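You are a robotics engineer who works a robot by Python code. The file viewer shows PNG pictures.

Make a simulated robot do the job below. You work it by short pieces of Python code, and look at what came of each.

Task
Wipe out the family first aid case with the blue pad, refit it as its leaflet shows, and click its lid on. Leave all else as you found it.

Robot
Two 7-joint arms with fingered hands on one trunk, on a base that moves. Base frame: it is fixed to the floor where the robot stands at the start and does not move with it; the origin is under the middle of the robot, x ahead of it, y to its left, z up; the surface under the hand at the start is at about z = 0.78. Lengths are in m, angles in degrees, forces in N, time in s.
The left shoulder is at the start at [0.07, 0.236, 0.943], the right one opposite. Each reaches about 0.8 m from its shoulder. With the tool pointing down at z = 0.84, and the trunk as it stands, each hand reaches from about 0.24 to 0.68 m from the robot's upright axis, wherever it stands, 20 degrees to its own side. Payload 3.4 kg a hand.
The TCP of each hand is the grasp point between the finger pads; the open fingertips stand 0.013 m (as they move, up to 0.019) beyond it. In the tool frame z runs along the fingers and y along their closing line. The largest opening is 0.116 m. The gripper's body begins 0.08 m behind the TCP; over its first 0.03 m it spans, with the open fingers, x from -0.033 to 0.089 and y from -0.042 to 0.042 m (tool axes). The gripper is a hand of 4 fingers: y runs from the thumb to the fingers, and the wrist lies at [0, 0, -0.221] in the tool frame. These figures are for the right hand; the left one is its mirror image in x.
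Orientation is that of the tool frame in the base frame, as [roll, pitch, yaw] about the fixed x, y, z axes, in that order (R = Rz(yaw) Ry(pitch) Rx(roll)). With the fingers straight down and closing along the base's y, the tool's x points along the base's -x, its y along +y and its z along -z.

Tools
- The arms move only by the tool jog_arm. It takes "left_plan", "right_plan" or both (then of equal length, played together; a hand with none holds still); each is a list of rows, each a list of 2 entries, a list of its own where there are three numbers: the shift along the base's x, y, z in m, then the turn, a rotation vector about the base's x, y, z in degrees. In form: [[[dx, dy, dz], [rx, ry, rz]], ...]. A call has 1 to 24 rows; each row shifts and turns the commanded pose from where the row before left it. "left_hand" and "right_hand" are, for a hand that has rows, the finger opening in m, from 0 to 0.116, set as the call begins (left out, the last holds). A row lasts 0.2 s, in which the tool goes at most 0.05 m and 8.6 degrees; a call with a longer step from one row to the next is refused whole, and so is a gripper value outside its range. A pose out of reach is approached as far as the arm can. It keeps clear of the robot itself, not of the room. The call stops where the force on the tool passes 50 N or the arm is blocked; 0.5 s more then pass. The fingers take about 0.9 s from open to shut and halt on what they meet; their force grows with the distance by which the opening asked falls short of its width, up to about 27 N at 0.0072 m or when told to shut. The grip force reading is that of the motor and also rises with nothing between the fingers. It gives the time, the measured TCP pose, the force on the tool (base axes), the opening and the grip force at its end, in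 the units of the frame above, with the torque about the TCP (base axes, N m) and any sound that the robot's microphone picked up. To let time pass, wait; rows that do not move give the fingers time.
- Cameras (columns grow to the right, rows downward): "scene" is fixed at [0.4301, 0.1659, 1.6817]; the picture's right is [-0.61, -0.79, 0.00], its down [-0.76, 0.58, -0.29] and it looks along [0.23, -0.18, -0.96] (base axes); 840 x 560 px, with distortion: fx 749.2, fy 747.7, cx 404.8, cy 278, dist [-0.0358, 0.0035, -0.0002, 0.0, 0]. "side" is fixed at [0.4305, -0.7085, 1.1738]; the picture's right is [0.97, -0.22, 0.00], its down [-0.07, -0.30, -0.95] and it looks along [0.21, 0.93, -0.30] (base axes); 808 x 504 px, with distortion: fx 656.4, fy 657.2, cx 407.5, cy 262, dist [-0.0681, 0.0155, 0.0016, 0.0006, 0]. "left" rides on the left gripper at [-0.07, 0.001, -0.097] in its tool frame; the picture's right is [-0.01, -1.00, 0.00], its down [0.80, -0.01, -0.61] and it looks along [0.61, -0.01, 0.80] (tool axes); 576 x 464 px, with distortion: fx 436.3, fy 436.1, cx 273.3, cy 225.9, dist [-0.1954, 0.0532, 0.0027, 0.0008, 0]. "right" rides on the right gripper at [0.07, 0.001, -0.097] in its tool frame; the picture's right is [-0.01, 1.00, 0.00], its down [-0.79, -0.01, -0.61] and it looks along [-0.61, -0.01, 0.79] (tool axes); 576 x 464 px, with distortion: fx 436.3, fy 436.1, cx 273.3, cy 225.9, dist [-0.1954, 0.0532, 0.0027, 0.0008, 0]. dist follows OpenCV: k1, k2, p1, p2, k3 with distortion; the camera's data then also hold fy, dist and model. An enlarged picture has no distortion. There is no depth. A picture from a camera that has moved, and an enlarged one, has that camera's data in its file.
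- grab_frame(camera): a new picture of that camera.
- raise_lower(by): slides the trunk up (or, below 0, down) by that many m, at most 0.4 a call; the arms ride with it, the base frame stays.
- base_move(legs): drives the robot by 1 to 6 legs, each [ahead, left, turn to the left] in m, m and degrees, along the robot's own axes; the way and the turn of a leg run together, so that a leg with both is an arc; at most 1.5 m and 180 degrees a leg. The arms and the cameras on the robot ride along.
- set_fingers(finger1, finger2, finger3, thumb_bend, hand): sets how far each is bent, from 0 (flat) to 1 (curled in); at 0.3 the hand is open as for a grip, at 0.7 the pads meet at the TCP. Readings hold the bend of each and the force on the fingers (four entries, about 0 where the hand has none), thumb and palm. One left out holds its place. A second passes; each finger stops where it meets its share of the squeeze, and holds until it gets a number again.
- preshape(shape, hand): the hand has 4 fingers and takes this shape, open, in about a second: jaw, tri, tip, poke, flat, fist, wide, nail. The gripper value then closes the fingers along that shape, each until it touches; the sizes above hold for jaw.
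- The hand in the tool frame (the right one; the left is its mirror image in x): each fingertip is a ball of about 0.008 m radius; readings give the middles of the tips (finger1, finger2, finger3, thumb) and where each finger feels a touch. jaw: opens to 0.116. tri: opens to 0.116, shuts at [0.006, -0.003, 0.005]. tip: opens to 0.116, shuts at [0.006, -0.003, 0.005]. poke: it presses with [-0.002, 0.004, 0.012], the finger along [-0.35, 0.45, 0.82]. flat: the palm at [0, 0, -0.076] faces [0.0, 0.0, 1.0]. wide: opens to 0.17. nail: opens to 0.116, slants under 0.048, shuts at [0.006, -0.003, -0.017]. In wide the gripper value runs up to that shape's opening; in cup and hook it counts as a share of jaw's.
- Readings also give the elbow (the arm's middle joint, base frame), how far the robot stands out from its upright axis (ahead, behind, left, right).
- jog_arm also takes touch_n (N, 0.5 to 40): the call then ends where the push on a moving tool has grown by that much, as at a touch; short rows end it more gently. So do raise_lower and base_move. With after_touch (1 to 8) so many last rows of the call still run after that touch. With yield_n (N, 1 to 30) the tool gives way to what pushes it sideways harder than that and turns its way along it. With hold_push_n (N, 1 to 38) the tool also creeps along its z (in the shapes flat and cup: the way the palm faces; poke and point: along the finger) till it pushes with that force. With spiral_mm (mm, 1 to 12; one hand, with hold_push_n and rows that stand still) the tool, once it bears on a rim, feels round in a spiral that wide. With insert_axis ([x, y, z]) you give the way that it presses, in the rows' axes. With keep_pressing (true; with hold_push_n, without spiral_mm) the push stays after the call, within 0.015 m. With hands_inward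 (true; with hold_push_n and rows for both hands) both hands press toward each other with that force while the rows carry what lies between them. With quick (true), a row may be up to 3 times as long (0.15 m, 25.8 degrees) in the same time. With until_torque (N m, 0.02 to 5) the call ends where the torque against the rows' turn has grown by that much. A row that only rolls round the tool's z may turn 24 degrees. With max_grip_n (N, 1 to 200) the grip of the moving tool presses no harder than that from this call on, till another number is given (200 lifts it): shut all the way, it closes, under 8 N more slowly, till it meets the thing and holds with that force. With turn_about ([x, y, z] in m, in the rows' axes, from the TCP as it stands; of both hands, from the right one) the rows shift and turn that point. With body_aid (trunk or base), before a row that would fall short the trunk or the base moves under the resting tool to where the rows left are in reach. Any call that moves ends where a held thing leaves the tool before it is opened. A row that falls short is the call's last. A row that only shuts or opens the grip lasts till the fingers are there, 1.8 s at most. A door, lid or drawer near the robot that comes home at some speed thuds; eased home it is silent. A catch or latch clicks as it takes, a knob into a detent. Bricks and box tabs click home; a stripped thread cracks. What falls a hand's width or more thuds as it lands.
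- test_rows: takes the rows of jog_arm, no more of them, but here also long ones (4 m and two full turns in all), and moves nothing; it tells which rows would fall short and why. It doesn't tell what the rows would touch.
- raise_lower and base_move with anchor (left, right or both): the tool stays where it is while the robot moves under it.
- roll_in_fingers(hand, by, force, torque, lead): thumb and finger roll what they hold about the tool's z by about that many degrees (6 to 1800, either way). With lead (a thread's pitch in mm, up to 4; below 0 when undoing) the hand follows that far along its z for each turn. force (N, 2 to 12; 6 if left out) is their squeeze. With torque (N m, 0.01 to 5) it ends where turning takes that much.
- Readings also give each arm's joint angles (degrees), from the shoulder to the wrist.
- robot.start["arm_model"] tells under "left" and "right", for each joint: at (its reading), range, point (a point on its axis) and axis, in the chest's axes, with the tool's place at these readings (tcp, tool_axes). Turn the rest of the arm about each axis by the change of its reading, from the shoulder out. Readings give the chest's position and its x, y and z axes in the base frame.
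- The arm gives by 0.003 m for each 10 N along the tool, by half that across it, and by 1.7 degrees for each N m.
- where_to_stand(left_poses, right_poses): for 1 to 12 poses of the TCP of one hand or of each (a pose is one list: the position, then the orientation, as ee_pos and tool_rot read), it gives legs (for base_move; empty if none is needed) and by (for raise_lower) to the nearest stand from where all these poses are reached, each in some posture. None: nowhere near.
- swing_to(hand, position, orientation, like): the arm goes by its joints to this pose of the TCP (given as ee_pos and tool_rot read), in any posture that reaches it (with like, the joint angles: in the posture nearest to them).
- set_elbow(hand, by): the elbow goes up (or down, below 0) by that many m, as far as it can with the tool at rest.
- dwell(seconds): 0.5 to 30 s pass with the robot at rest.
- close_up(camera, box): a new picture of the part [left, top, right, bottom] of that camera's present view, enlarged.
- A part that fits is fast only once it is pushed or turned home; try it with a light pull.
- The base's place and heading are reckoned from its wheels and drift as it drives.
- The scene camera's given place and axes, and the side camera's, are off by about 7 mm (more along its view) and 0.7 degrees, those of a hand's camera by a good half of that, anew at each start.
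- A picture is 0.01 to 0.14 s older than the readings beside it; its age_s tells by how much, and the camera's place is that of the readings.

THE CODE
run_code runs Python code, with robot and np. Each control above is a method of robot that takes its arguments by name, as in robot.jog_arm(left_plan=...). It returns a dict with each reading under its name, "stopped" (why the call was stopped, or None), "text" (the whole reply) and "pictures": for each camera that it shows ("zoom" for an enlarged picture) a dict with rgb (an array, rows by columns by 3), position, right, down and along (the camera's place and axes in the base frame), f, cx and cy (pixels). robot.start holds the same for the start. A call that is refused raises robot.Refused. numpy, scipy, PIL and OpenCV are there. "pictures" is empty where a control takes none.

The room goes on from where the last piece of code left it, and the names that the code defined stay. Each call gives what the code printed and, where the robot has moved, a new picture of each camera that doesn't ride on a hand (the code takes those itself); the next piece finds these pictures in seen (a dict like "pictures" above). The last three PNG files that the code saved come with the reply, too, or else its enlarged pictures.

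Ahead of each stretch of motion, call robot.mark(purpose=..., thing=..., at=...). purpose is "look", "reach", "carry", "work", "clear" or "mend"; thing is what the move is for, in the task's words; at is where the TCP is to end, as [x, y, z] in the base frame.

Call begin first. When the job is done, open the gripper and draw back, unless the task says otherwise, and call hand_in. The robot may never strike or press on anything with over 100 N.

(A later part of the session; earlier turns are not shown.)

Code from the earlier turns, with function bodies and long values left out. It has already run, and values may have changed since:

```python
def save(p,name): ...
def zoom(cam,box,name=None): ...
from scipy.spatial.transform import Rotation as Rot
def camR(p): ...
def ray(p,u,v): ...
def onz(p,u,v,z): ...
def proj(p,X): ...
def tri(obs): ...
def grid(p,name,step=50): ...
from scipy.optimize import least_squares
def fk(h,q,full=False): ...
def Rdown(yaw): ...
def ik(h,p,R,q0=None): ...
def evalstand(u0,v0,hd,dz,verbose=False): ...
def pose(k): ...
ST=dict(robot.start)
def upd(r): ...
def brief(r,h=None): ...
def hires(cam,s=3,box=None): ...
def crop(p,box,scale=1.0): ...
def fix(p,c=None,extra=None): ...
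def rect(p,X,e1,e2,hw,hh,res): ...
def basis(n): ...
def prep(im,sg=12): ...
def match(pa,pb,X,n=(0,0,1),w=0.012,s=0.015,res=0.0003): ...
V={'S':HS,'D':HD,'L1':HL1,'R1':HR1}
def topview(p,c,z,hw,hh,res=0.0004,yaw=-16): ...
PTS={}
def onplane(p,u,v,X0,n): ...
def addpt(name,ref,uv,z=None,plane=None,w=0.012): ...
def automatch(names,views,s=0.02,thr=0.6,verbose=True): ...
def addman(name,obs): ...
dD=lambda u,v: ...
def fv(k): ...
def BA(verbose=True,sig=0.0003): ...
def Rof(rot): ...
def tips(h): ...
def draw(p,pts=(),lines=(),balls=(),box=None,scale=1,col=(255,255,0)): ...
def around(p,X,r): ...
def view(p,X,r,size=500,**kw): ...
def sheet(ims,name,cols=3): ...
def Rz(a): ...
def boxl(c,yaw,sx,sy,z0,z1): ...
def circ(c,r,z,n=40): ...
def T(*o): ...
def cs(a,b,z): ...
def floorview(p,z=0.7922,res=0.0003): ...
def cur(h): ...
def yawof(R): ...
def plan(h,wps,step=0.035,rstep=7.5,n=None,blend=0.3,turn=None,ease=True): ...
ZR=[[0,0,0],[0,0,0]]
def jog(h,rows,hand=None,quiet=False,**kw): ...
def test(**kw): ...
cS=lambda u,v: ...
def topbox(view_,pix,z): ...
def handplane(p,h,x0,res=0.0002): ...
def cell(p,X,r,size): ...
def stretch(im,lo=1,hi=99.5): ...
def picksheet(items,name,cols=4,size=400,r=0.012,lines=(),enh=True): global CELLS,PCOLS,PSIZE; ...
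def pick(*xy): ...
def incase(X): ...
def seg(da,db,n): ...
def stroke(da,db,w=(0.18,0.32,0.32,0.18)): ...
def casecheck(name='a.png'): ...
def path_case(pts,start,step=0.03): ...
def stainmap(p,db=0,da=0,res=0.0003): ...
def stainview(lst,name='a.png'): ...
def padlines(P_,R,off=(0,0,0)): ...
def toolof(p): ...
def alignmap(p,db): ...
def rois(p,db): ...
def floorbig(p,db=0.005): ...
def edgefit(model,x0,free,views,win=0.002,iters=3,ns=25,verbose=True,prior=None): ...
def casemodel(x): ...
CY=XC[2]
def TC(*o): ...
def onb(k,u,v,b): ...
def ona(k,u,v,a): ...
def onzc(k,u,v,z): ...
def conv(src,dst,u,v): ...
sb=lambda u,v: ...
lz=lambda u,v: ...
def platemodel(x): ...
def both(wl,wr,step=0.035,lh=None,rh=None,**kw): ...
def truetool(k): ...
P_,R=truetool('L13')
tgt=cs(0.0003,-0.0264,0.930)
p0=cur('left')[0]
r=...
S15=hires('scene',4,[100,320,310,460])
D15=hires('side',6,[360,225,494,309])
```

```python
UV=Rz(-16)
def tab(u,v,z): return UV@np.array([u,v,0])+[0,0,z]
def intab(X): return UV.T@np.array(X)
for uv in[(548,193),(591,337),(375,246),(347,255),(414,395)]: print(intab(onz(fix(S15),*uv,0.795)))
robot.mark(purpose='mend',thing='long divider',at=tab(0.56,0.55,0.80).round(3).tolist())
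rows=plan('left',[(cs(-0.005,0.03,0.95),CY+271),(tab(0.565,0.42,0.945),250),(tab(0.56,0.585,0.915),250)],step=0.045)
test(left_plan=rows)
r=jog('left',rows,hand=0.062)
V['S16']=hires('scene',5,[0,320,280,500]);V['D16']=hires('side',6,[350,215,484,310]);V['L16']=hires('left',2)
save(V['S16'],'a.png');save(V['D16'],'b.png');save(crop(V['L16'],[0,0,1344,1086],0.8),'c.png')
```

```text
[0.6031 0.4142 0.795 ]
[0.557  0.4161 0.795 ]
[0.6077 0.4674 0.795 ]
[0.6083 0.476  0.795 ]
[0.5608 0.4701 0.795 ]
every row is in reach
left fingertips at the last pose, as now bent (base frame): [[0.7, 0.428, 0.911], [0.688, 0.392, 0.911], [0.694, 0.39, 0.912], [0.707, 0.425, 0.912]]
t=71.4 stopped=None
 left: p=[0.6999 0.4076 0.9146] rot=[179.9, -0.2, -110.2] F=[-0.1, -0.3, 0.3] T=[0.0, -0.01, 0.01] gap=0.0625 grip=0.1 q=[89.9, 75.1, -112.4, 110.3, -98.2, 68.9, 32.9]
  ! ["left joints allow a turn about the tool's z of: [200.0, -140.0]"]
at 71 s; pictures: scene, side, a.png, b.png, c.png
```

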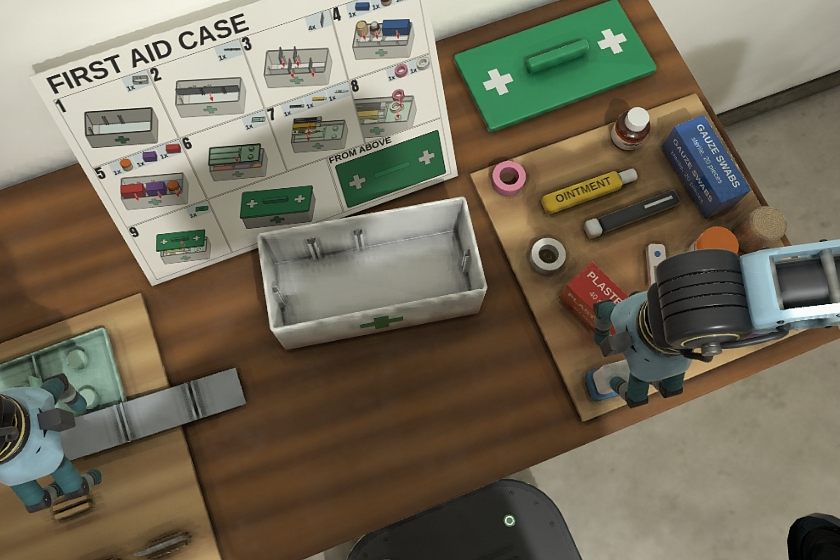

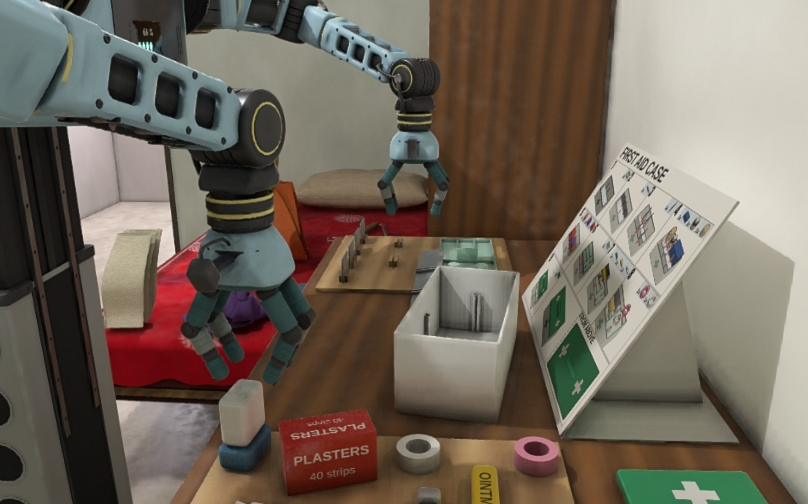

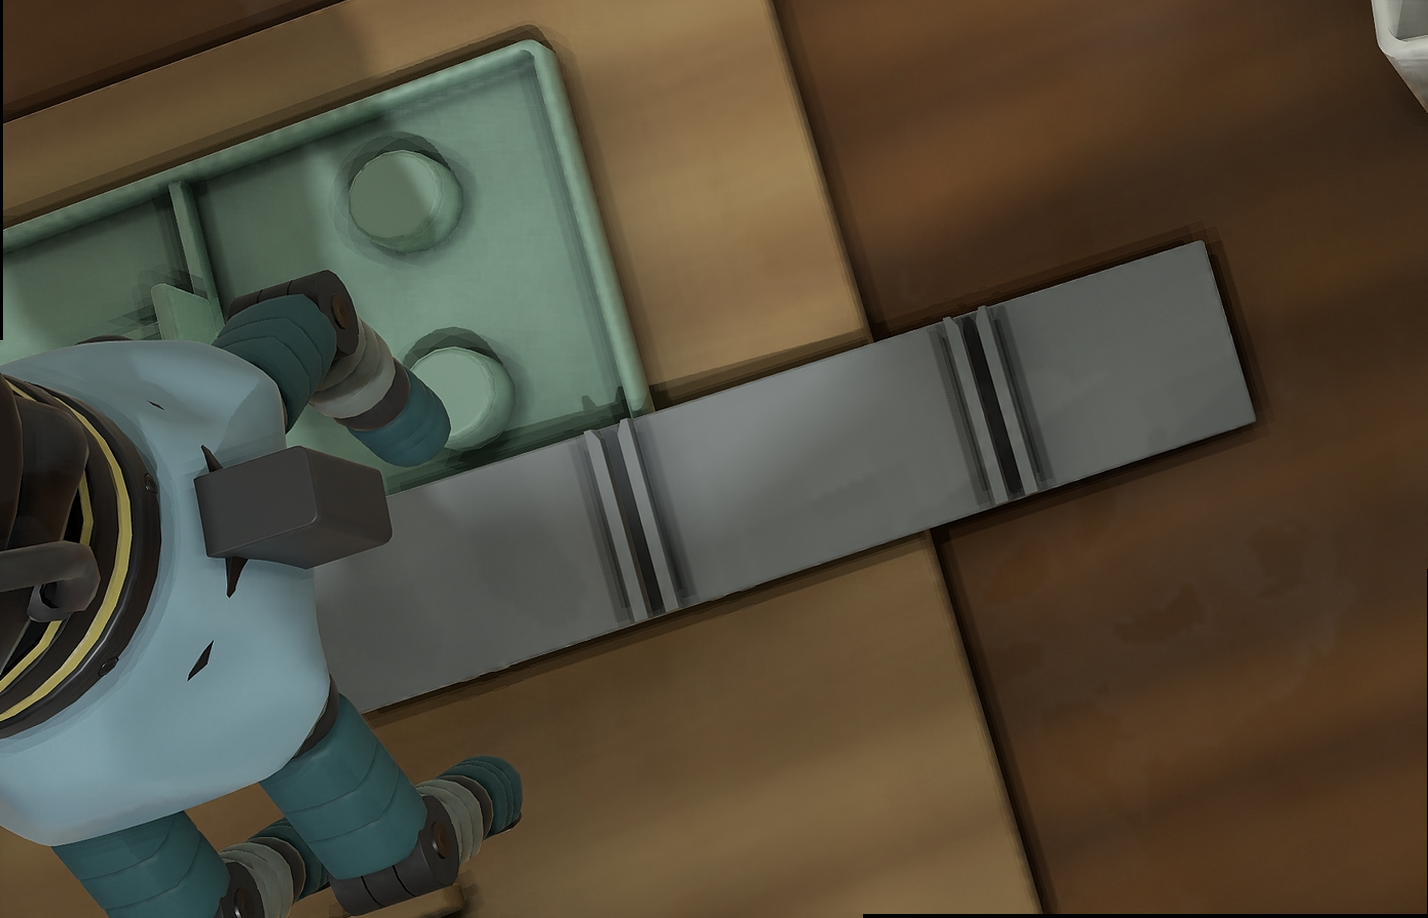

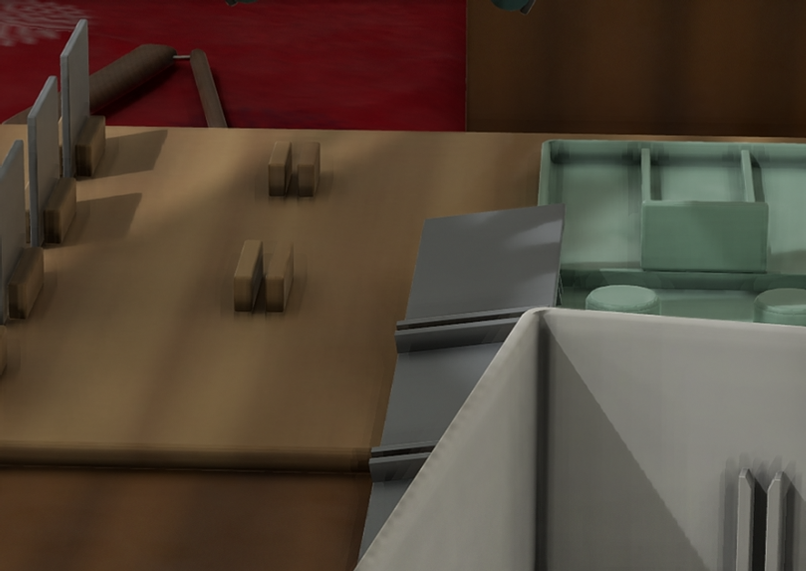

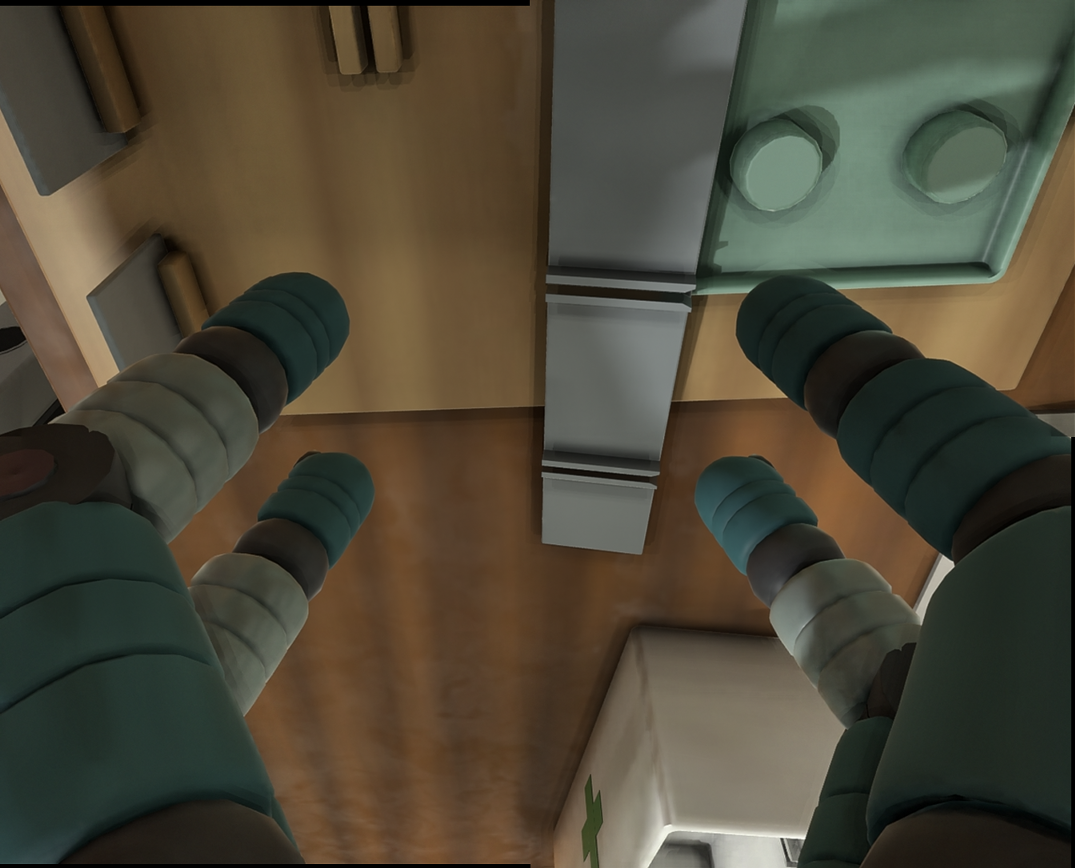

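```python
l8=lambda u,v:(u/.8,v/.8)
RB,e1=T(('S16',1202,241),('L16',*l8(642,554)));RF,e2=T(('S16',1256,421),('L16',*l8(542,543)))
print(intab(RB),e1,intab(RF),e2,np.linalg.norm(RB-RF))
def flatmodel(x):
    # origin: right end, bottom edge, upper face; e1 along to the left, e2 to the top edge
    R=Rot.from_euler('xyz',[x[3],x[4],x[5]],degrees=True).as_matrix();o=np.array(x[:3]);H,L=x[6],x[7]
    f=lambda h,l,n=0:o+R@np.array([h,l,n])
    return dict(top=(f(H,0),f(H,L)),bot=(f(0,0),f(0,L)),R=(f(0,0),f(H,0)),L=(f(0,L),f(H,L)),botlow=(f(0,0,-0.003),f(0,L,-0.003)))
x0=[*RF,0,-8,-19.5,0.046,0.239]
XF=edgefit(flatmodel,x0,[0,1,2,3,4,5,6,7],[(fv('S16'),[('top',0.02,0.2),('top',0.3,0.55),('bot',0.02,0.2),('bot',0.3,0.55),('bot',0.65,0.85),'R']),(fv('L16'),[('top',0.02,0.2),('top',0.3,0.53),('top',0.65,0.9),('bot',0.02,0.2),('bot',0.3,0.53),('bot',0.65,0.9),'R']),(fv('D16'),['L',('top',0.8,0.97),('bot',0.7,0.97)])],win=0.004,iters=4,ns=12)
print(XF,intab(XF[:3]))
M=flatmodel(XF);Ls=[list(v) for v in M.values()]
ctr=(M['top'][0]+M['bot'][1])/2
sheet([view(fv(k),ctr,0.13,520,lines=Ls) for k in['S16','L16','D16']],'a.png',3)
for k in M: print(k,intab(M[k][0]),intab(M[k][1]))
print('board edge',intab(T(('S16',872,338),('L16',*l8(673,401)))[0]),intab(onz(fv('S16'),935,545,0.789)))
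print('tray corner',intab(onz(fv('S16'),541,42,0.801)),T(('S16',541,42),('L16',*l8(1003,277))))
print('pegs',[intab(T(('S16',*a),('L16',*l8(*b)))[0]) for a,b in[((397,194),(955,160)),((452,391),(776,169))]])
```

```text
[0.6052 0.4146 0.7898] [0.0007 0.0007] [0.56   0.4174 0.7831] [0.0005 0.0005] 0.04576843050690056
{'sc:top': (24, 0.53, 0.11), 'sc:bot': (36, 0.09, 0.06), 'sc:R': (12, 0.02, 0.07), 'le:top': (36, -0.13, 0.23), 'le:bot': (36, -0.14, 0.2), 'le:R': (12, -0.17, 0.85), 'si:L': (4, 0.04, 0.47), 'si:top': (11, 0.06, 0.27), 'si:bot': (11, -0.06, 0.99)}
[  0.6533   0.247    0.7809   6.5541 -13.3291 -20.2899   0.0465   0.1825] [0.5599 0.4175 0.7809]
top [0.6051 0.4141 0.7916] [0.6138 0.5953 0.8119]
bot [0.5599 0.4175 0.7809] [0.5687 0.5987 0.8011]
R [0.5599 0.4175 0.7809] [0.6051 0.4141 0.7916]
L [0.5687 0.5987 0.8011] [0.6138 0.5953 0.8119]
botlow [0.5607 0.4178 0.778 ] [0.5694 0.599  0.7982]
board edge [0.6139 0.4968 0.7857] [0.5595 0.4966 0.789 ]
tray corner [0.7099 0.5469 0.801 ] (array([0.8361, 0.3308, 0.7982]), array([0.0016, 0.0016]))
pegs [array([0.6858, 0.5887, 0.8016]), array([0.6348, 0.5891, 0.801 ])]
at 71 s; pictures: a.png
```

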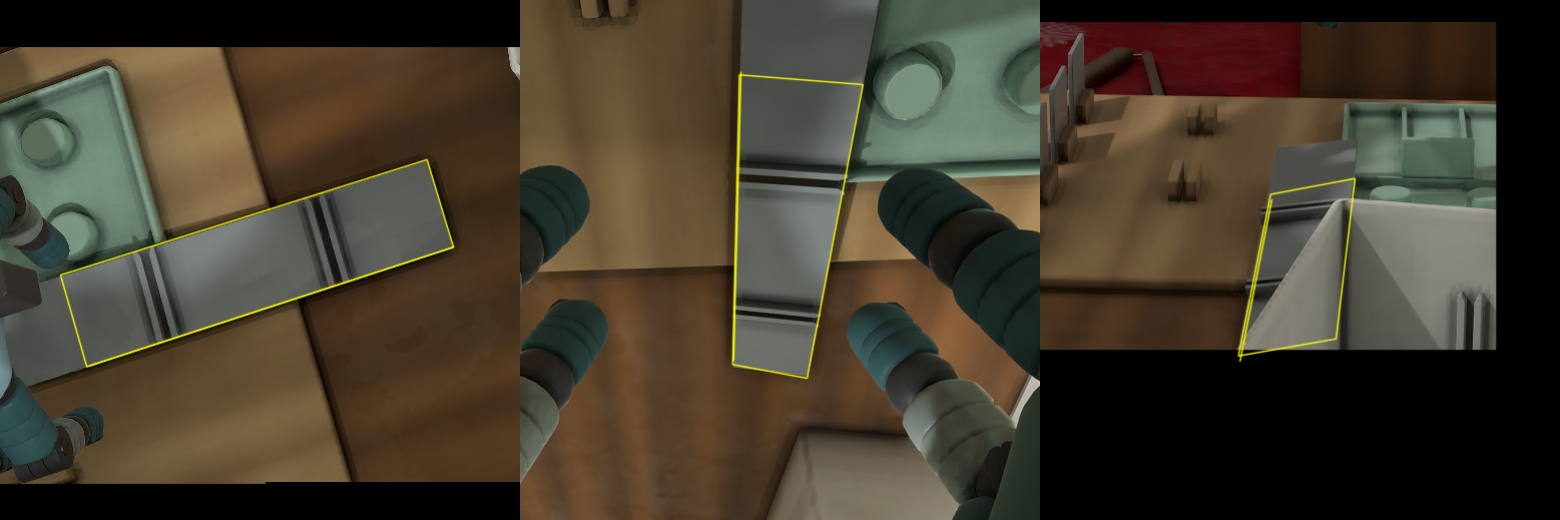

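```python
picksheet([('pegB',tab(0.6858,0.5887,0.8016),k) for k in['S16','L16','D12','S']]+[('pegF2',tab(0.6348,0.5891,0.801),k) for k in['S16','L16','D12','S']]+[('s1TL',PTS['s1TL']['X'],k) for k in['S12b','L16','D12b','L2']],'a.png',size=380,r=0.019)
```

```text
at 71 s; pictures: a.png
```

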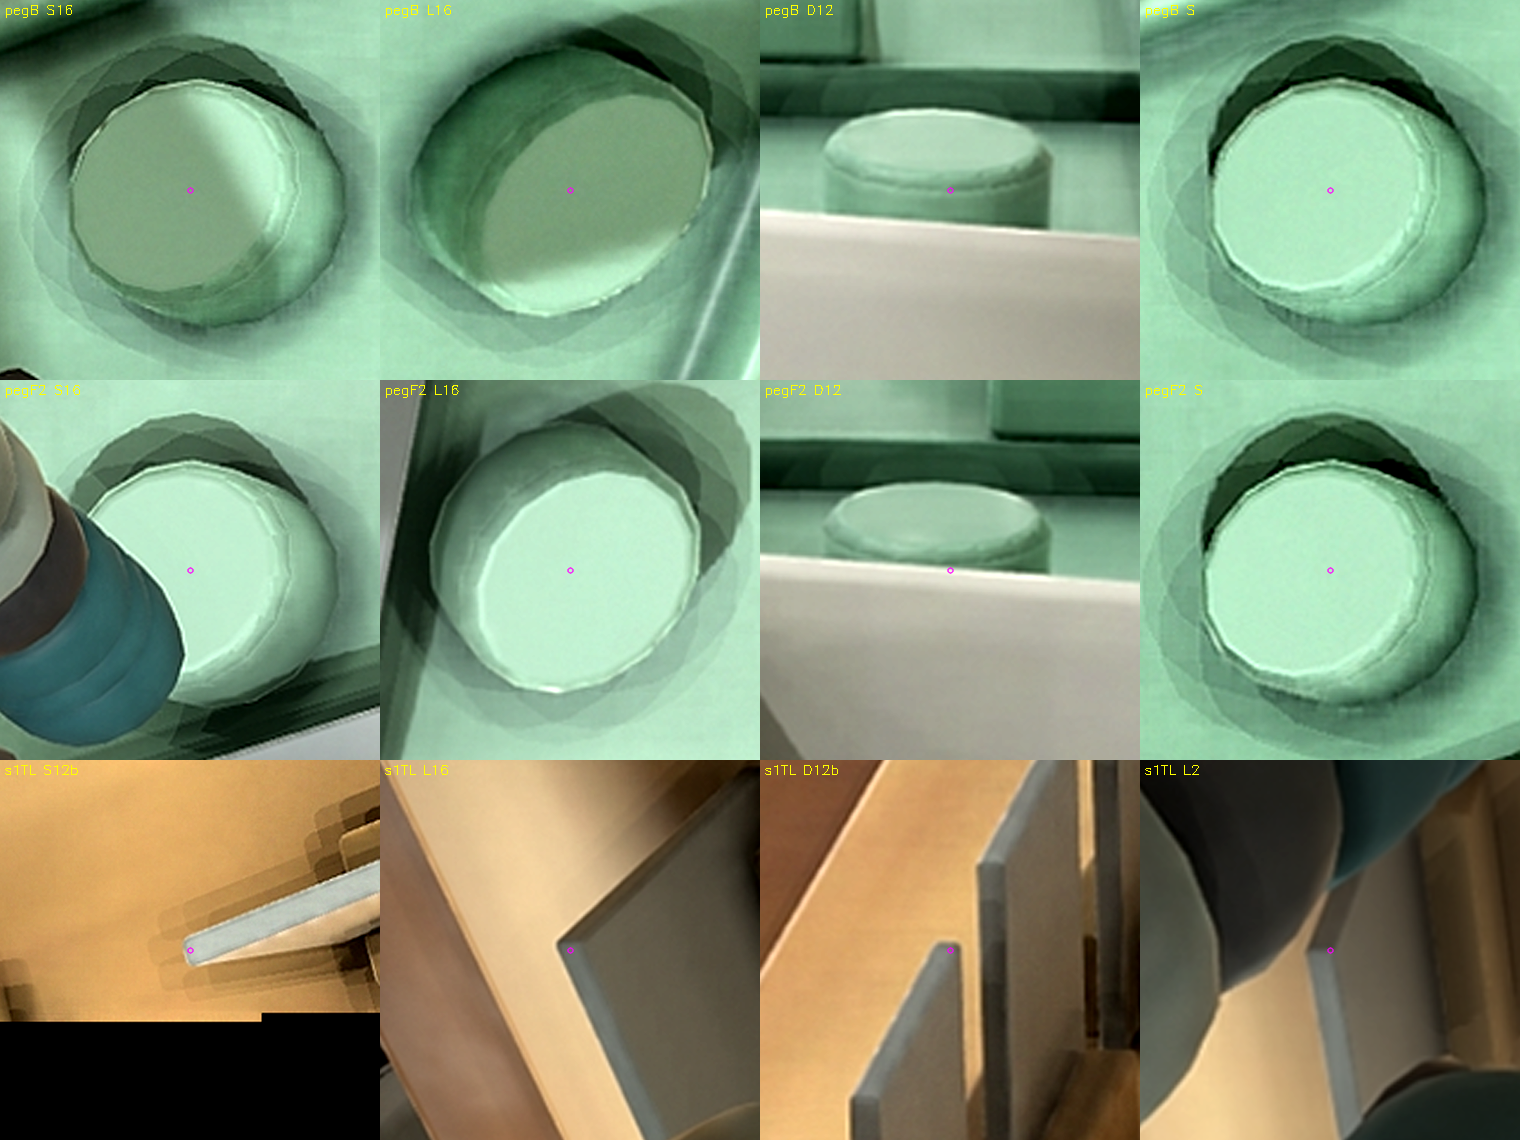

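```python
pick((1318,187),(594,205),(938,141),(1312,568),(586,581),(938,515),(186,952),(566,943),(949,944),(1321,950))
for n,o in dict(fRB={'S16':(1202,241),'L16':l8(642,554)},fRF={'S16':(1256,421),'L16':l8(542,543)},fr1={'S16':(623,420),'L16':l8(691,308)},fr2={'S16':(982,307),'L16':l8(657,486)}).items():
    PTS[n]=dict(X=tri([(fv(k),*uv) for k,uv in o.items()])[0],ref=None,obs={k:np.array(v,float) for k,v in o.items()})
BA()
for n in['fRB','fRF','fr1','fr2','pegB','pegF2','s1TL']: print(n,intab(PTS[n]['X']))
def pr_(x): 
    M=flatmodel(x);return M
# far end from the side view with the known length
def resid(y):
    x=np.r_[y,0.046,0.239];M=flatmodel(x)
    r=[(M['R'][0]-PTS['fRF']['X'])*1000,(M['R'][1]-PTS['fRB']['X'])*1000]
    p=fv('D16');k=1.3/p['f']*1000*3
    r+=[(proj(p,M['L'][0])-(427,220))*k,(proj(p,M['L'][1])-(564,206))*k]
    return np.concatenate(r)
s=least_squares(resid,[*PTS['fRF']['X'],4,-8,-19.5],x_scale=[.001]*3+[.1]*3);print(s.x,s.fun.round(1))
XF=edgefit(flatmodel,np.r_[s.x,0.046,0.239],[0,1,2,3,4,5,6],[(fv('S16'),[('top',0.02,0.2),('top',0.3,0.55),('bot',0.02,0.2),('bot',0.3,0.55),('bot',0.65,0.85),'R']),(fv('L16'),[('top',0.02,0.2),('top',0.3,0.53),('top',0.65,0.85),('bot',0.02,0.2),('bot',0.3,0.53),('bot',0.65,0.85),'R']),(fv('D16'),['L',('top',0.8,0.97)])],win=0.0012,iters=3,ns=12)
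print(XF)
M=flatmodel(XF);Ls=[list(v) for v in M.values()]
ctr=(M['top'][0]+M['bot'][1])/2
sheet([view(fv(k),ctr,r_,760,lines=Ls) for k,r_ in[('L16',0.09),('D16',0.07)]],'a.png',2)
for k in M: print(k,intab(M[k][0]),intab(M[k][1]))
```

```text
scene [0.7  0.07 0.84] [-7.   1.4 -9.8] sd [0.18 0.12 0.07] [1.9 2.7 1.3]
side [-0.01  0.21  0.07] [-3.5 -4.   3.8] sd [0.08 0.08 0.15] [1.4 1.5 1.3]
left [ 0.19 -0.29 -0.09] [-3.7 -3.3 -1. ] sd [0.13 0.14 0.12] [0.8 0.7 0.8]
right [ 0.01 -0.43 -0.28] [-0.1 -2.2 -0.3] sd [0.22 0.17 0.12] [0.8 1.  1. ]
S 36 med mm 0.06 [] 
D 26 med mm 0.04 [] 
L1 9 med mm 0.12 [] (array([ 0.09, -0.01, -0.02]), array([-0.3, -0.6, -0.2]))
R1 11 med mm 0.06 [] (array([ 0.09,  0.02, -0.03]), array([ 0.3, -0.7,  0.3]))
R2 7 med mm 0.08 [] (array([ 0.02, -0.07, -0.04]), array([-0.4, -0.1, -0.5]))
L2 15 med mm 0.11 [] (array([-0.08,  0.03, -0.06]), array([-0.3,  0.4, -0.1]))
D2 3 med mm 0.08 [] 
D2l 2 med mm 0.1 [] 
R3 5 med mm 0.12 [] (array([-0.11, -0.01,  0.04]), array([0.1, 0.7, 0.3]))
D12 2 med mm 0.08 [] 
D12b 1 med mm 0.2 [] 
S12b 7 med mm 0.17 [] 
L13 6 med mm 0.08 [] (array([0.02, 0.02, 0.02]), array([ 0.7, -0.2, -0.1]))
S16 4 med mm 0.09 [] 
L16 7 med mm 0.1 [] (array([-0.01, -0.07,  0.05]), array([-0.3,  0.3,  0.5]))
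fRB [0.6043 0.4148 0.7905]
fRF [0.5592 0.4176 0.7838]
fr1 [0.61   0.5504 0.8119]
fr2 [0.6061 0.4667 0.802 ]
pegB [0.6843 0.588  0.807 ]
pegF2 [0.6335 0.589  0.8069]
s1TL [0.4385 0.5766 0.8341]
[  0.6525   0.2475   0.7839   6.2803  -8.1331 -19.6743] [-0.2  0.3  0.1  0.1  0.1 -0.1 -2.4  0.4  2.4 -0.4]
{'sc:top': (24, -0.15, 0.05), 'sc:bot': (36, -0.03, 0.1), 'sc:R': (12, 0.01, 0.03), 'le:top': (36, 0.08, 0.13), 'le:bot': (36, 0.03, 0.15), 'le:R': (12, 0.02, 0.04), 'si:L': (12, 0.0, 0.09), 'si:top': (12, 0.14, 0.23)}
[  0.6525   0.2472   0.7835   6.582   -8.9566 -19.7861   0.046    0.239 ]
top [0.6044 0.4145 0.7907] [0.6159 0.6516 0.8178]
bot [0.5591 0.4175 0.7835] [0.5705 0.6546 0.8106]
R [0.5591 0.4175 0.7835] [0.6044 0.4145 0.7907]
L [0.5705 0.6546 0.8106] [0.6159 0.6516 0.8178]
botlow [0.5596 0.4178 0.7806] [0.571  0.655  0.8076]
at 71 s; pictures: a.png
```

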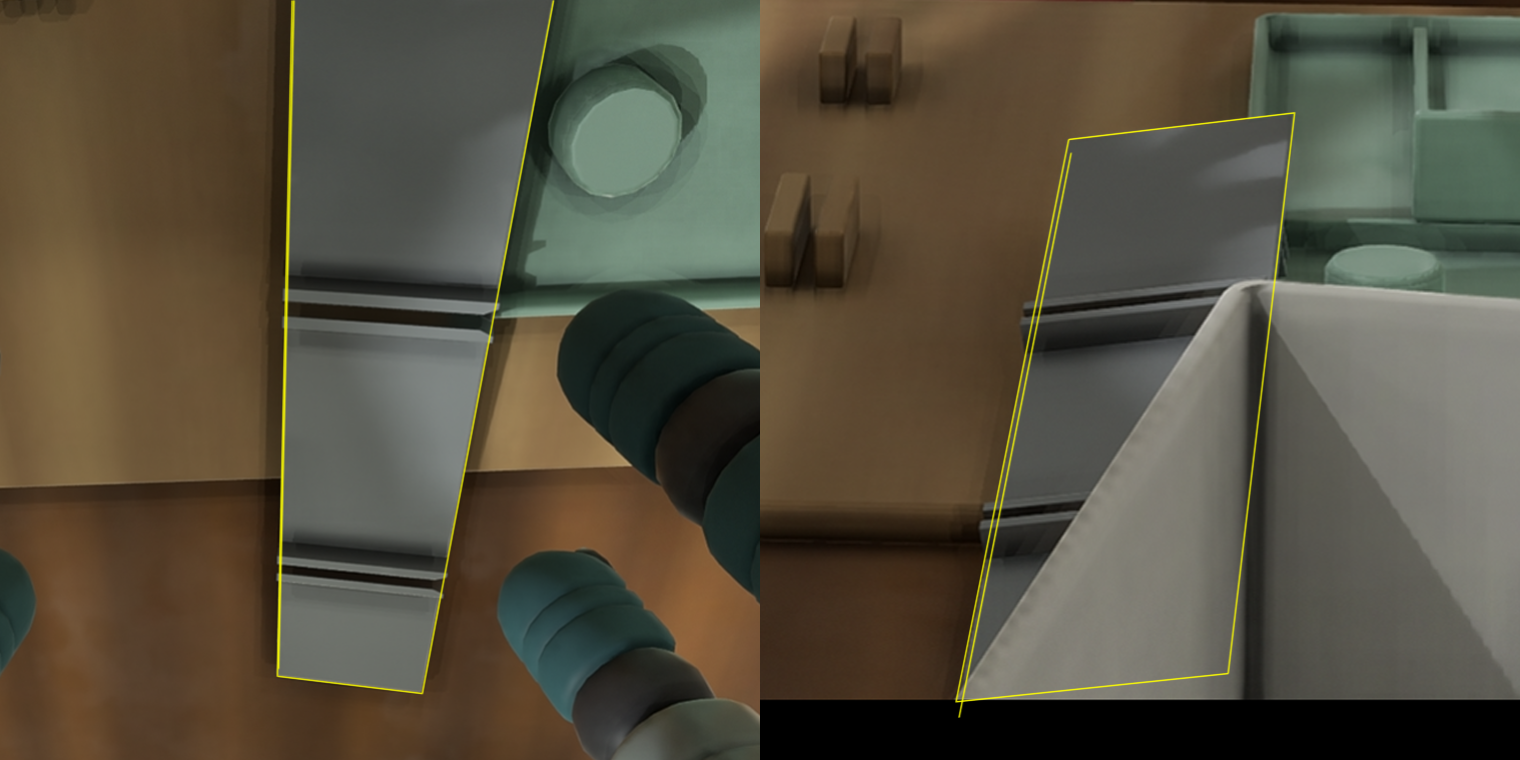

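```python
from scipy.spatial.transform import Slerp
def planR(h,wps,step=0.035,rstep=7.5,n=None,blend=0.3,start=None):
    p0,R0=cur(h) if start is None else start
    Ps=np.array([p0]+[np.array(w[0],float) for w in wps]);Rs=[R0]
    for w in wps: Rs.append(Rs[-1] if w[1] is None else (Rdown(w[1]) if np.isscalar(w[1]) else w[1]))
    sl=Slerp(np.arange(len(Ps)),Rot.from_matrix(np.array(Rs)))
    lin=lambda t:np.array([np.interp(t,np.arange(len(Ps)),Ps[:,j]) for j in range(3)])
    Q=[];last=0
    for i in range(1,len(Ps)):
        if i<len(Ps)-1:
            la,lb=np.linalg.norm(Ps[i]-Ps[i-1]),np.linalg.norm(Ps[i+1]-Ps[i]);r=min(blend*min(la,lb),0.04);ta,tb=i-r/max(la,1e-6),i+r/max(lb,1e-6)
            Q+=[(lin(t),t) for t in np.linspace(last,ta,12)]
            Q+=[((1-s)**2*lin(ta)+2*s*(1-s)*Ps[i]+s*s*lin(tb),ta+(tb-ta)*s) for s in np.linspace(0,1,7)[1:-1]];last=tb
        else: Q+=[(lin(t),t) for t in np.linspace(last,i,12)]
    PP=np.array([q[0] for q in Q]);tt=np.array([q[1] for q in Q]);RR=sl(tt)
    c=np.maximum(np.linalg.norm(np.diff(PP,axis=0),axis=1)/step,np.degrees((RR[1:]*RR[:-1].inv()).magnitude())/rstep)
    s=np.r_[0,np.cumsum(c+1e-9)]
    if n is None:n=max(1,int(np.ceil(s[-1]+(1.0 if s[-1]>1.5 else 0))))
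    w=np.ones(n)
    if n>=3:w[0]=0.6;w[-1]=0.4
    t=np.r_[0,np.cumsum(w)]/w.sum()*s[-1]
    Z=np.stack([np.interp(t,s,PP[:,j]) for j in range(3)],1);RZ=sl(np.clip(np.interp(t,s,tt),0,len(Ps)-1))
    return [[(Z[i+1]-Z[i]).round(5).tolist(),np.degrees((RZ[i+1]*RZ[i].inv()).as_rotvec()).round(3).tolist()] for i in range(n)]
RF_=Rot.from_euler('xyz',XF[3:6],degrees=True).as_matrix();e1,e2,nn=RF_.T
RG=np.stack([-e2,-e1,-nn],1);G=XF[:3]+RF_@np.array([0.023,0.175,-0.0015+0.0033])
for sx in(-1,1):
    for sy in(-1,1): print(intab(G+RG@np.array([sx*0.019,sy*0.036,0.0045])))
def Rhor(hd):  # hand pointing along heading hd, y down
    z=Rz(hd)[:,0];y=np.array([0,0,-1.]);return np.stack([np.cross(y,z),y,z],1)
HD_=-33;PH=tab(0.50,0.385,0.915)
rows=planR('left',[(G+nn*0.03,RG),(G,RG),(G+[0,0,0.04],RG),(PH,Rhor(HD_))],step=0.2,rstep=20);print(len(rows));test(left_plan=rows)
ch=np.array(ST['chest position']);Rb=Rz(-16.4)
q=np.array(ST['left_joint angles'])
for P_,R in[(G,RG),(PH,Rhor(HD_))]:
    q,e=ik('left',Rb.T@(P_-ch),Rb.T@R,q);print(q.round(),e,intab(Rb@fk('left',q,True)[2][3]+ch))
PR=PH+Rz(HD_)@np.array([0.0033,-0.083,0.023-0.008]);q,e=ik('right',Rb.T@(PR-ch),Rb.T@Rdown(HD_+270),[85,5,-100,70,-90,78,70]);print(q.round(),e)
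```

```text
[0.6269 0.6064 0.812 ]
[0.556  0.6111 0.8008]
[0.6251 0.5687 0.8077]
[0.5541 0.5734 0.7965]
7
left hand would fall short: row 4, 5, 6, 7 (row 4: joint 5 at its end (1 is at the shoulder); short by 0.047 m and 16.0 degrees; another posture of the arm reaches the last pose; with body_aid the robot looks for a place from which the rows are in reach)
left fingertips at the last pose, as now bent (base frame): [[0.6, 0.246, 0.876], [0.58, 0.214, 0.876], [0.58, 0.214, 0.954], [0.601, 0.246, 0.954]]
[  78.   63. -118.   99. -118.   51.   48.] 4.1955367863531846e-05 [0.3606 0.7073 1.2149]
[ -45.   26.  -20.  117. -144.  -28.  -30.] 0.0013038050407726699 [0.0615 0.5884 1.0642]
[  85.    4. -105.  100.  -98.   76.  115.] 4.732789838320315e-05
at 71 s; pictures: scene, side
```

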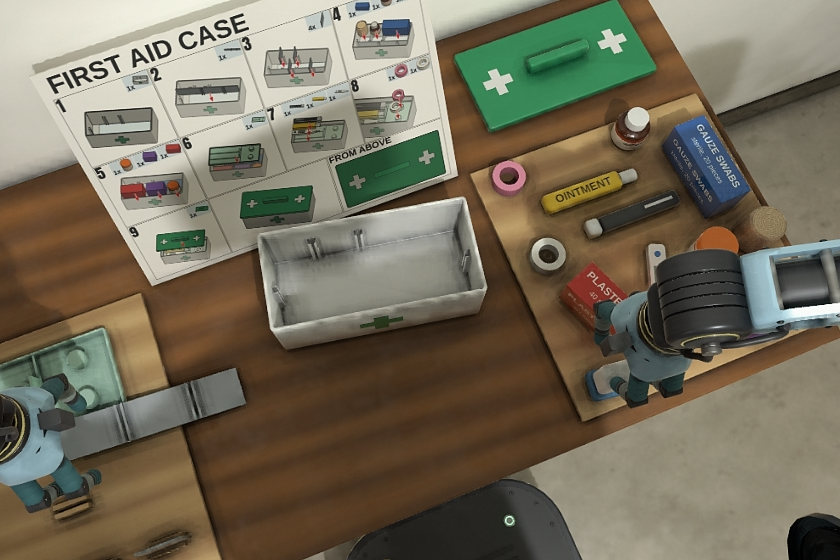

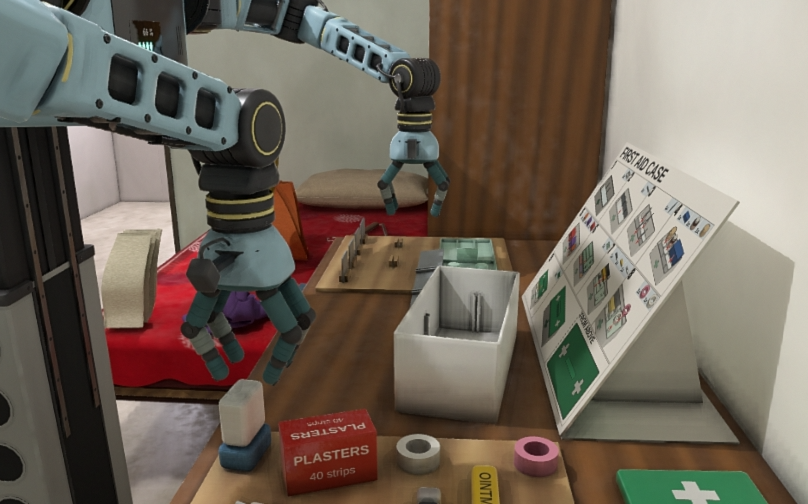

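```python
for HD_,(u,v,z) in [(-50,(0.52,0.38,0.93)),(-65,(0.52,0.36,0.93)),(-80,(0.55,0.34,0.94)),(-95,(0.56,0.30,0.95)),(-65,(0.56,0.36,0.98)),(-45,(0.58,0.38,1.0))]:
    PH=tab(u,v,z)
    rows=planR('left',[(G+nn*0.03,RG),(G,RG),(G+[0,0,0.04],RG),(PH,Rhor(HD_))],step=0.06,rstep=10)
    t=robot.test_rows(left_plan=rows)['text'].split('\n')[0]
    q=np.array(ST['left_joint angles']);sl=Slerp([0,1],Rot.from_matrix([RG,Rhor(HD_)]))
    for s in np.linspace(0,1,6):
        q,e=ik('left',Rb.T@(G+(PH-G)*s-ch),Rb.T@sl(s).as_matrix(),q)
    PR=PH+Rz(HD_)@np.array([0.0033,-0.083,0.015]);qr,er=ik('right',Rb.T@(PR-ch),Rb.T@Rdown(HD_+270),[85,5,-100,70,-90,78,70])
    print(HD_,(u,v,z),len(rows),t[:150],q.round(),round(e,1),qr.round(),round(er,1))
```

```text
-50 (0.52, 0.38, 0.93) 13 every row is in reach [ -38.   40.  -18.  117. -162.  -23.    0.] 0.0 [  88.    3. -105.  101.  -95.   76.  132.] 0.0
-65 (0.52, 0.36, 0.93) 13 every row is in reach [ -23.   56.  -33.  113. -162.  -29.   10.] 0.0 [  94.    2. -109.  105.  -91.   70.  151.] 0.0
-80 (0.55, 0.34, 0.94) 14 every row is in reach [  16.   63.  -66.  104. -162.  -36.   23.] 0.0 [  97.    3. -110.  103.  -87.   69.  162.] 0.0
-95 (0.56, 0.3, 0.95) 15 every row is in reach [  65.   53. -118.   95. -146.  -48.   21.] 0.0 [ 121.   -5. -127.  107.  -64.   47.  170.] 0.0
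-65 (0.56, 0.36, 0.98) 13 every row is in reach [ -18.   58.  -29.  119. -162.  -21.   18.] 0.0 [ 101.    4. -107.  100.  -82.   73.  142.] 0.0
-45 (0.58, 0.38, 1.0) 13 every row is in reach [ -33.   34.  -12.  127. -162.   -4.    2.] 0.0 [ 92.   5. -96.  91. -88.  84. 115.] 0.0
at 71 s; pictures: scene, side
```

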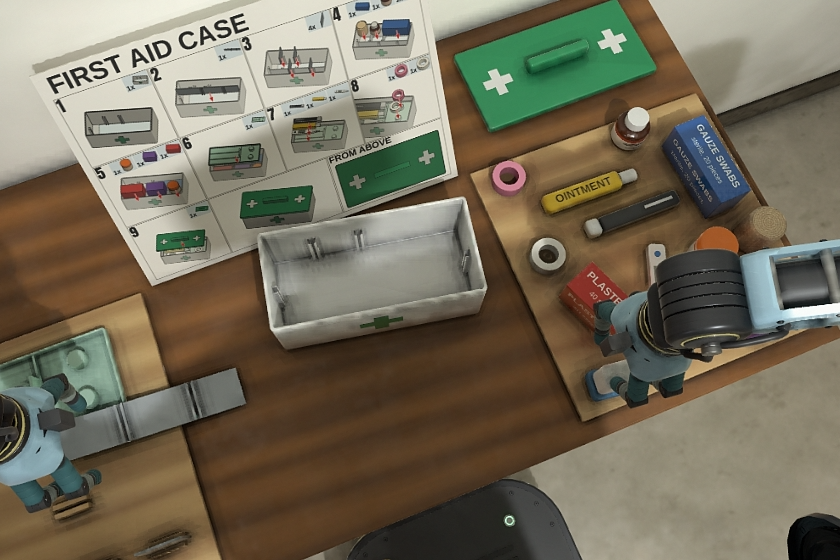

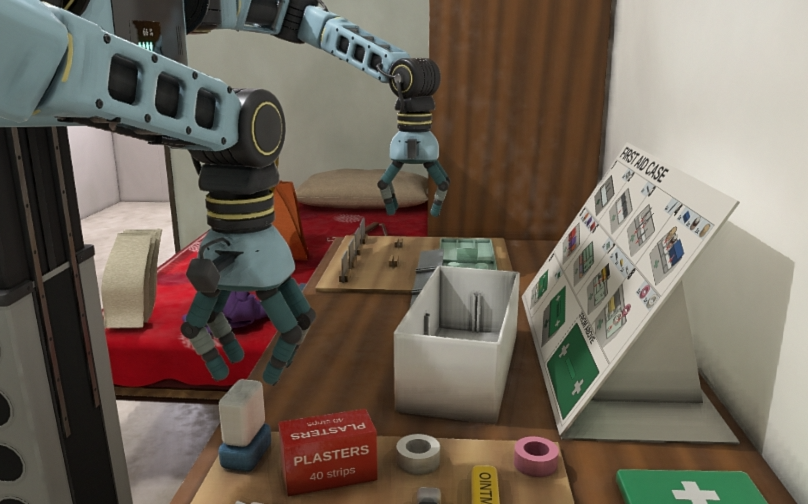

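```python
rows=planR('left',[(G+nn*0.035,RG),(G+nn*0.001,RG)],step=0.022)
r=jog('left',rows,hand=0.056,touch_n=None) if False else jog('left',rows,hand=0.056)
print(G,Rot.from_matrix(RG).as_euler('xyz',degrees=True))
V['L17']=hires('left',2);V['D17']=hires('side',6,[350,200,484,300])
P_,R=cur('left');bl=[(X,0.008) for X in tips('left')]
sheet([view(fv('L17'),P_,0.06,760,lines=Ls,balls=bl),view(fv('D17'),P_,0.06,760,lines=Ls,balls=bl)],'a.png',2)
print(((tips('left')-XF[:3])@RF_*1000).round(1))
```

```text
t=73.2 stopped=None
 left: p=[0.7284 0.4036 0.8103] rot=[-171.0, 6.7, -108.6] F=[-0.7, -0.5, -0.1] T=[0.02, -0.02, 0.0] gap=0.0556 grip=0.0 q=[79.9, 63.3, -120.5, 100.3, -118.1, 50.8, 49.1]
  ! ["left joints allow a turn about the tool's z of: [230.0, -130.0]"]
[0.7294 0.404  0.8087] [-170.9849    6.5014 -108.7569]
[[-13.1 193.1  -0.3]
 [-13.4 155.3  -1.6]
 [ 58.6 155.6  -0.7]
 [ 58.5 192.6  -0.8]]
at 73 s; pictures: scene, side, a.png
```

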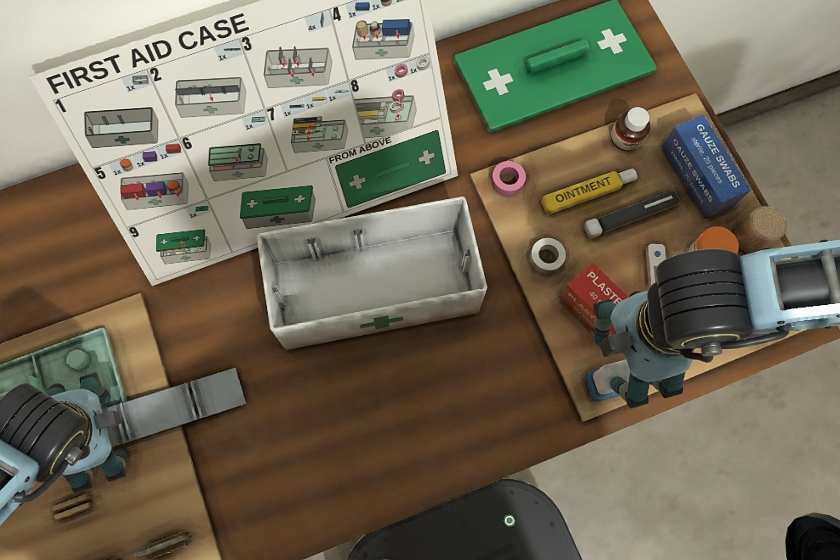

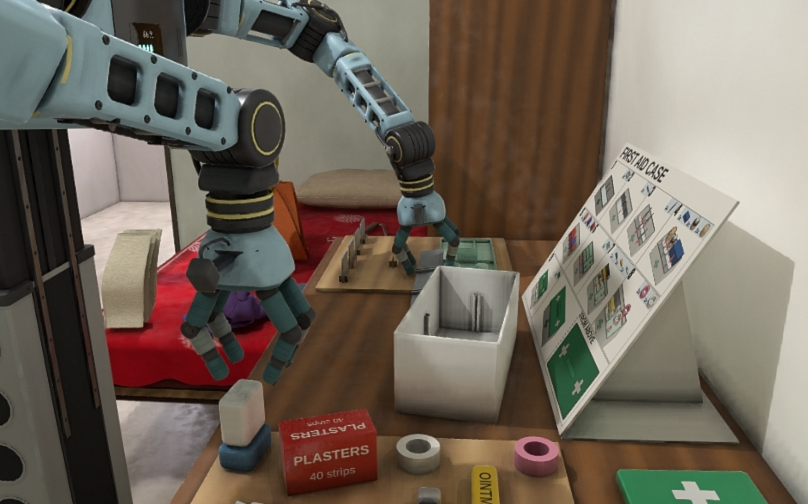

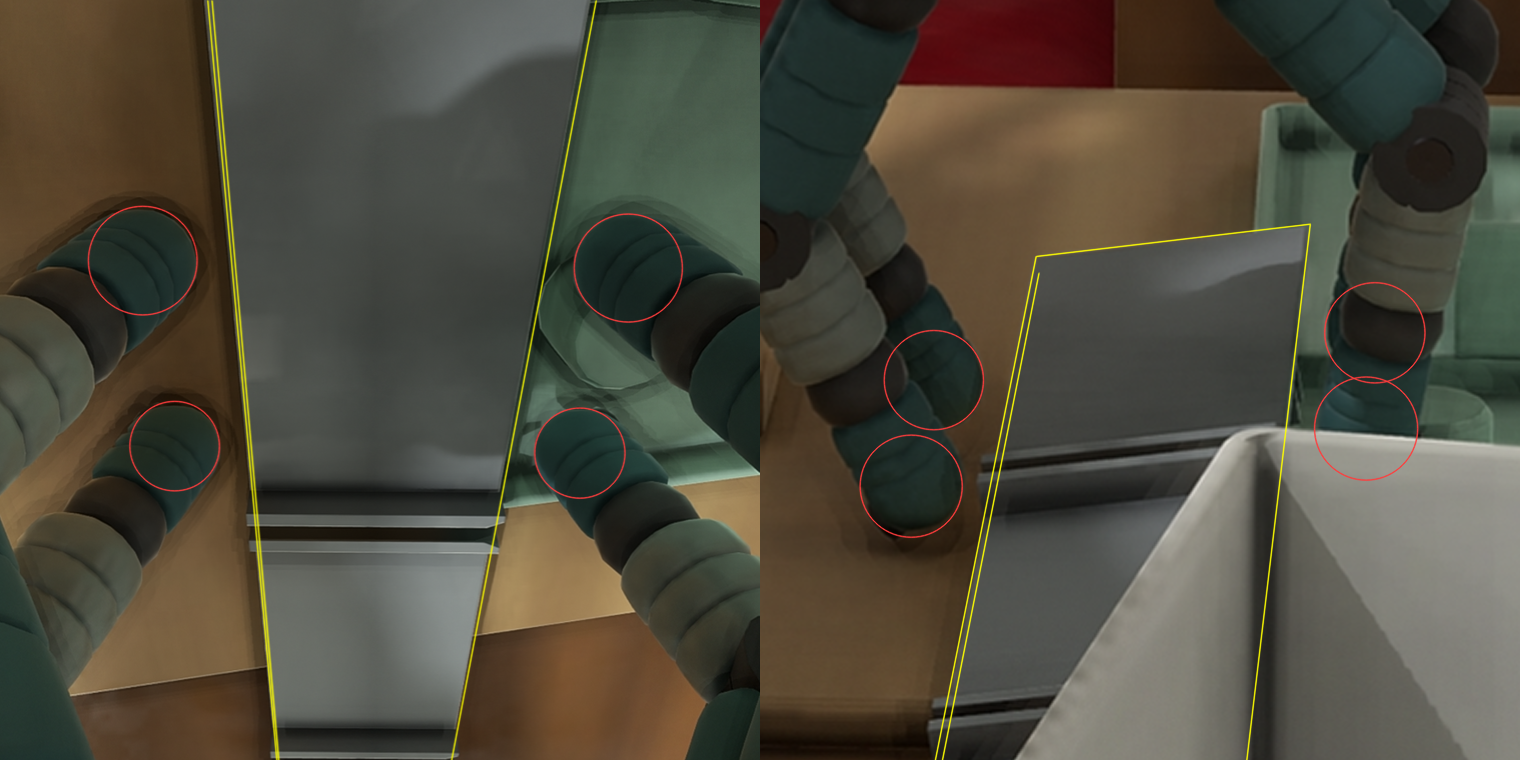

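```python
r=jog('left',[[(-nn*0.002).tolist(),[0,0,0]]],touch_n=2)
r=jog('left',[ZR]*3,hand=0.0,max_grip_n=9);print(r['left_fingertips'],r['left_finger forces'],r.get('left_touch'))
r=jog('left',[[[0,0,0.008],[0,0,0]]]*3+[ZR]*2);print(r['left_fingertips'],r['left_finger forces'],r.get('left_touch'))
V['L18']=hires('left',2);V['D18']=hires('side',6,[350,200,484,300])
P_,R=cur('left');bl=[(X,0.008) for X in tips('left')]
dP=P_-G
Ls2=[[x+dP for x in l] for l in Ls]
sheet([view(fv('L18'),P_,0.06,760,lines=Ls2,balls=bl),view(fv('D18'),P_,0.06,760,lines=Ls2,balls=bl)],'a.png',2)
```

```text
t=74.2 stopped=stopped in row 1 (left hand): the force on the tool changed by as much as was asked; the commanded pose now lies on the row's line, as far along as the tool got
 left: p=[0.7286 0.4052 0.8095] rot=[-171.0, 6.7, -108.6] F=[0.3, 0.2, -0.1] T=[0.02, 0.01, 0.01] gap=0.0559 grip=0.2 q=[79.9, 63.4, -120.4, 100.3, -118.1, 50.8, 49.0]
  ! ["left joints allow a turn about the tool's z of: [230.0, -130.0]", "stopped in row 1 (left hand): the force on the tool changed by as much as was asked; the commanded pose now lies on the row's line, as far along as the tool got"]
t=75.4 stopped=None
 left: p=[0.7277 0.4044 0.8089] rot=[-171.0, 6.7, -108.6] F=[-0.3, 0.0, 0.3] T=[0.0, -0.02, 0.04] gap=0.0415 grip=8.5 q=[79.8, 63.3, -120.4, 100.2, -118.2, 50.7, 49.1]
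  ! ["left joints allow a turn about the tool's z of: [230.0, -130.0]"]
[[-0.0198, 0.029, 0.004], [0.0189, 0.0291, 0.0046], [0.0198, -0.0279, 0.0051], [-0.02, -0.0285, 0.0039]] [7.8, 7.6, 7.6, 0.1, 8.1, 0.1] [[-0.019, 0.023, 0.0045], [0.0186, 0.0227, 0.0049], [0.0191, -0.0223, 0.0054], [-0.0189, -0.0231, 0.0041]]
t=76.5 stopped=None
 left: p=[0.7276 0.4042 0.8334] rot=[-170.9, 6.8, -108.6] F=[0.0, -0.3, -0.7] T=[0.01, 0.02, -0.01] gap=0.0415 grip=9.2 q=[82.4, 66.1, -119.2, 104.0, -117.2, 54.2, 47.8]
  ! ["left joints allow a turn about the tool's z of: [220.0, -130.0]"]
[[-0.0198, 0.029, 0.004], [0.0189, 0.0291, 0.0046], [0.0198, -0.0279, 0.0051], [-0.02, -0.0285, 0.0039]] [8.0, 8.0, 7.8, 0.0, 8.2, 0.0] [[-0.0185, 0.0238, 0.0033], [0.0188, 0.023, 0.005], [0.019, -0.0226, 0.0053], [-0.0191, -0.0229, 0.0041]]
at 77 s; pictures: scene, side, a.png
```

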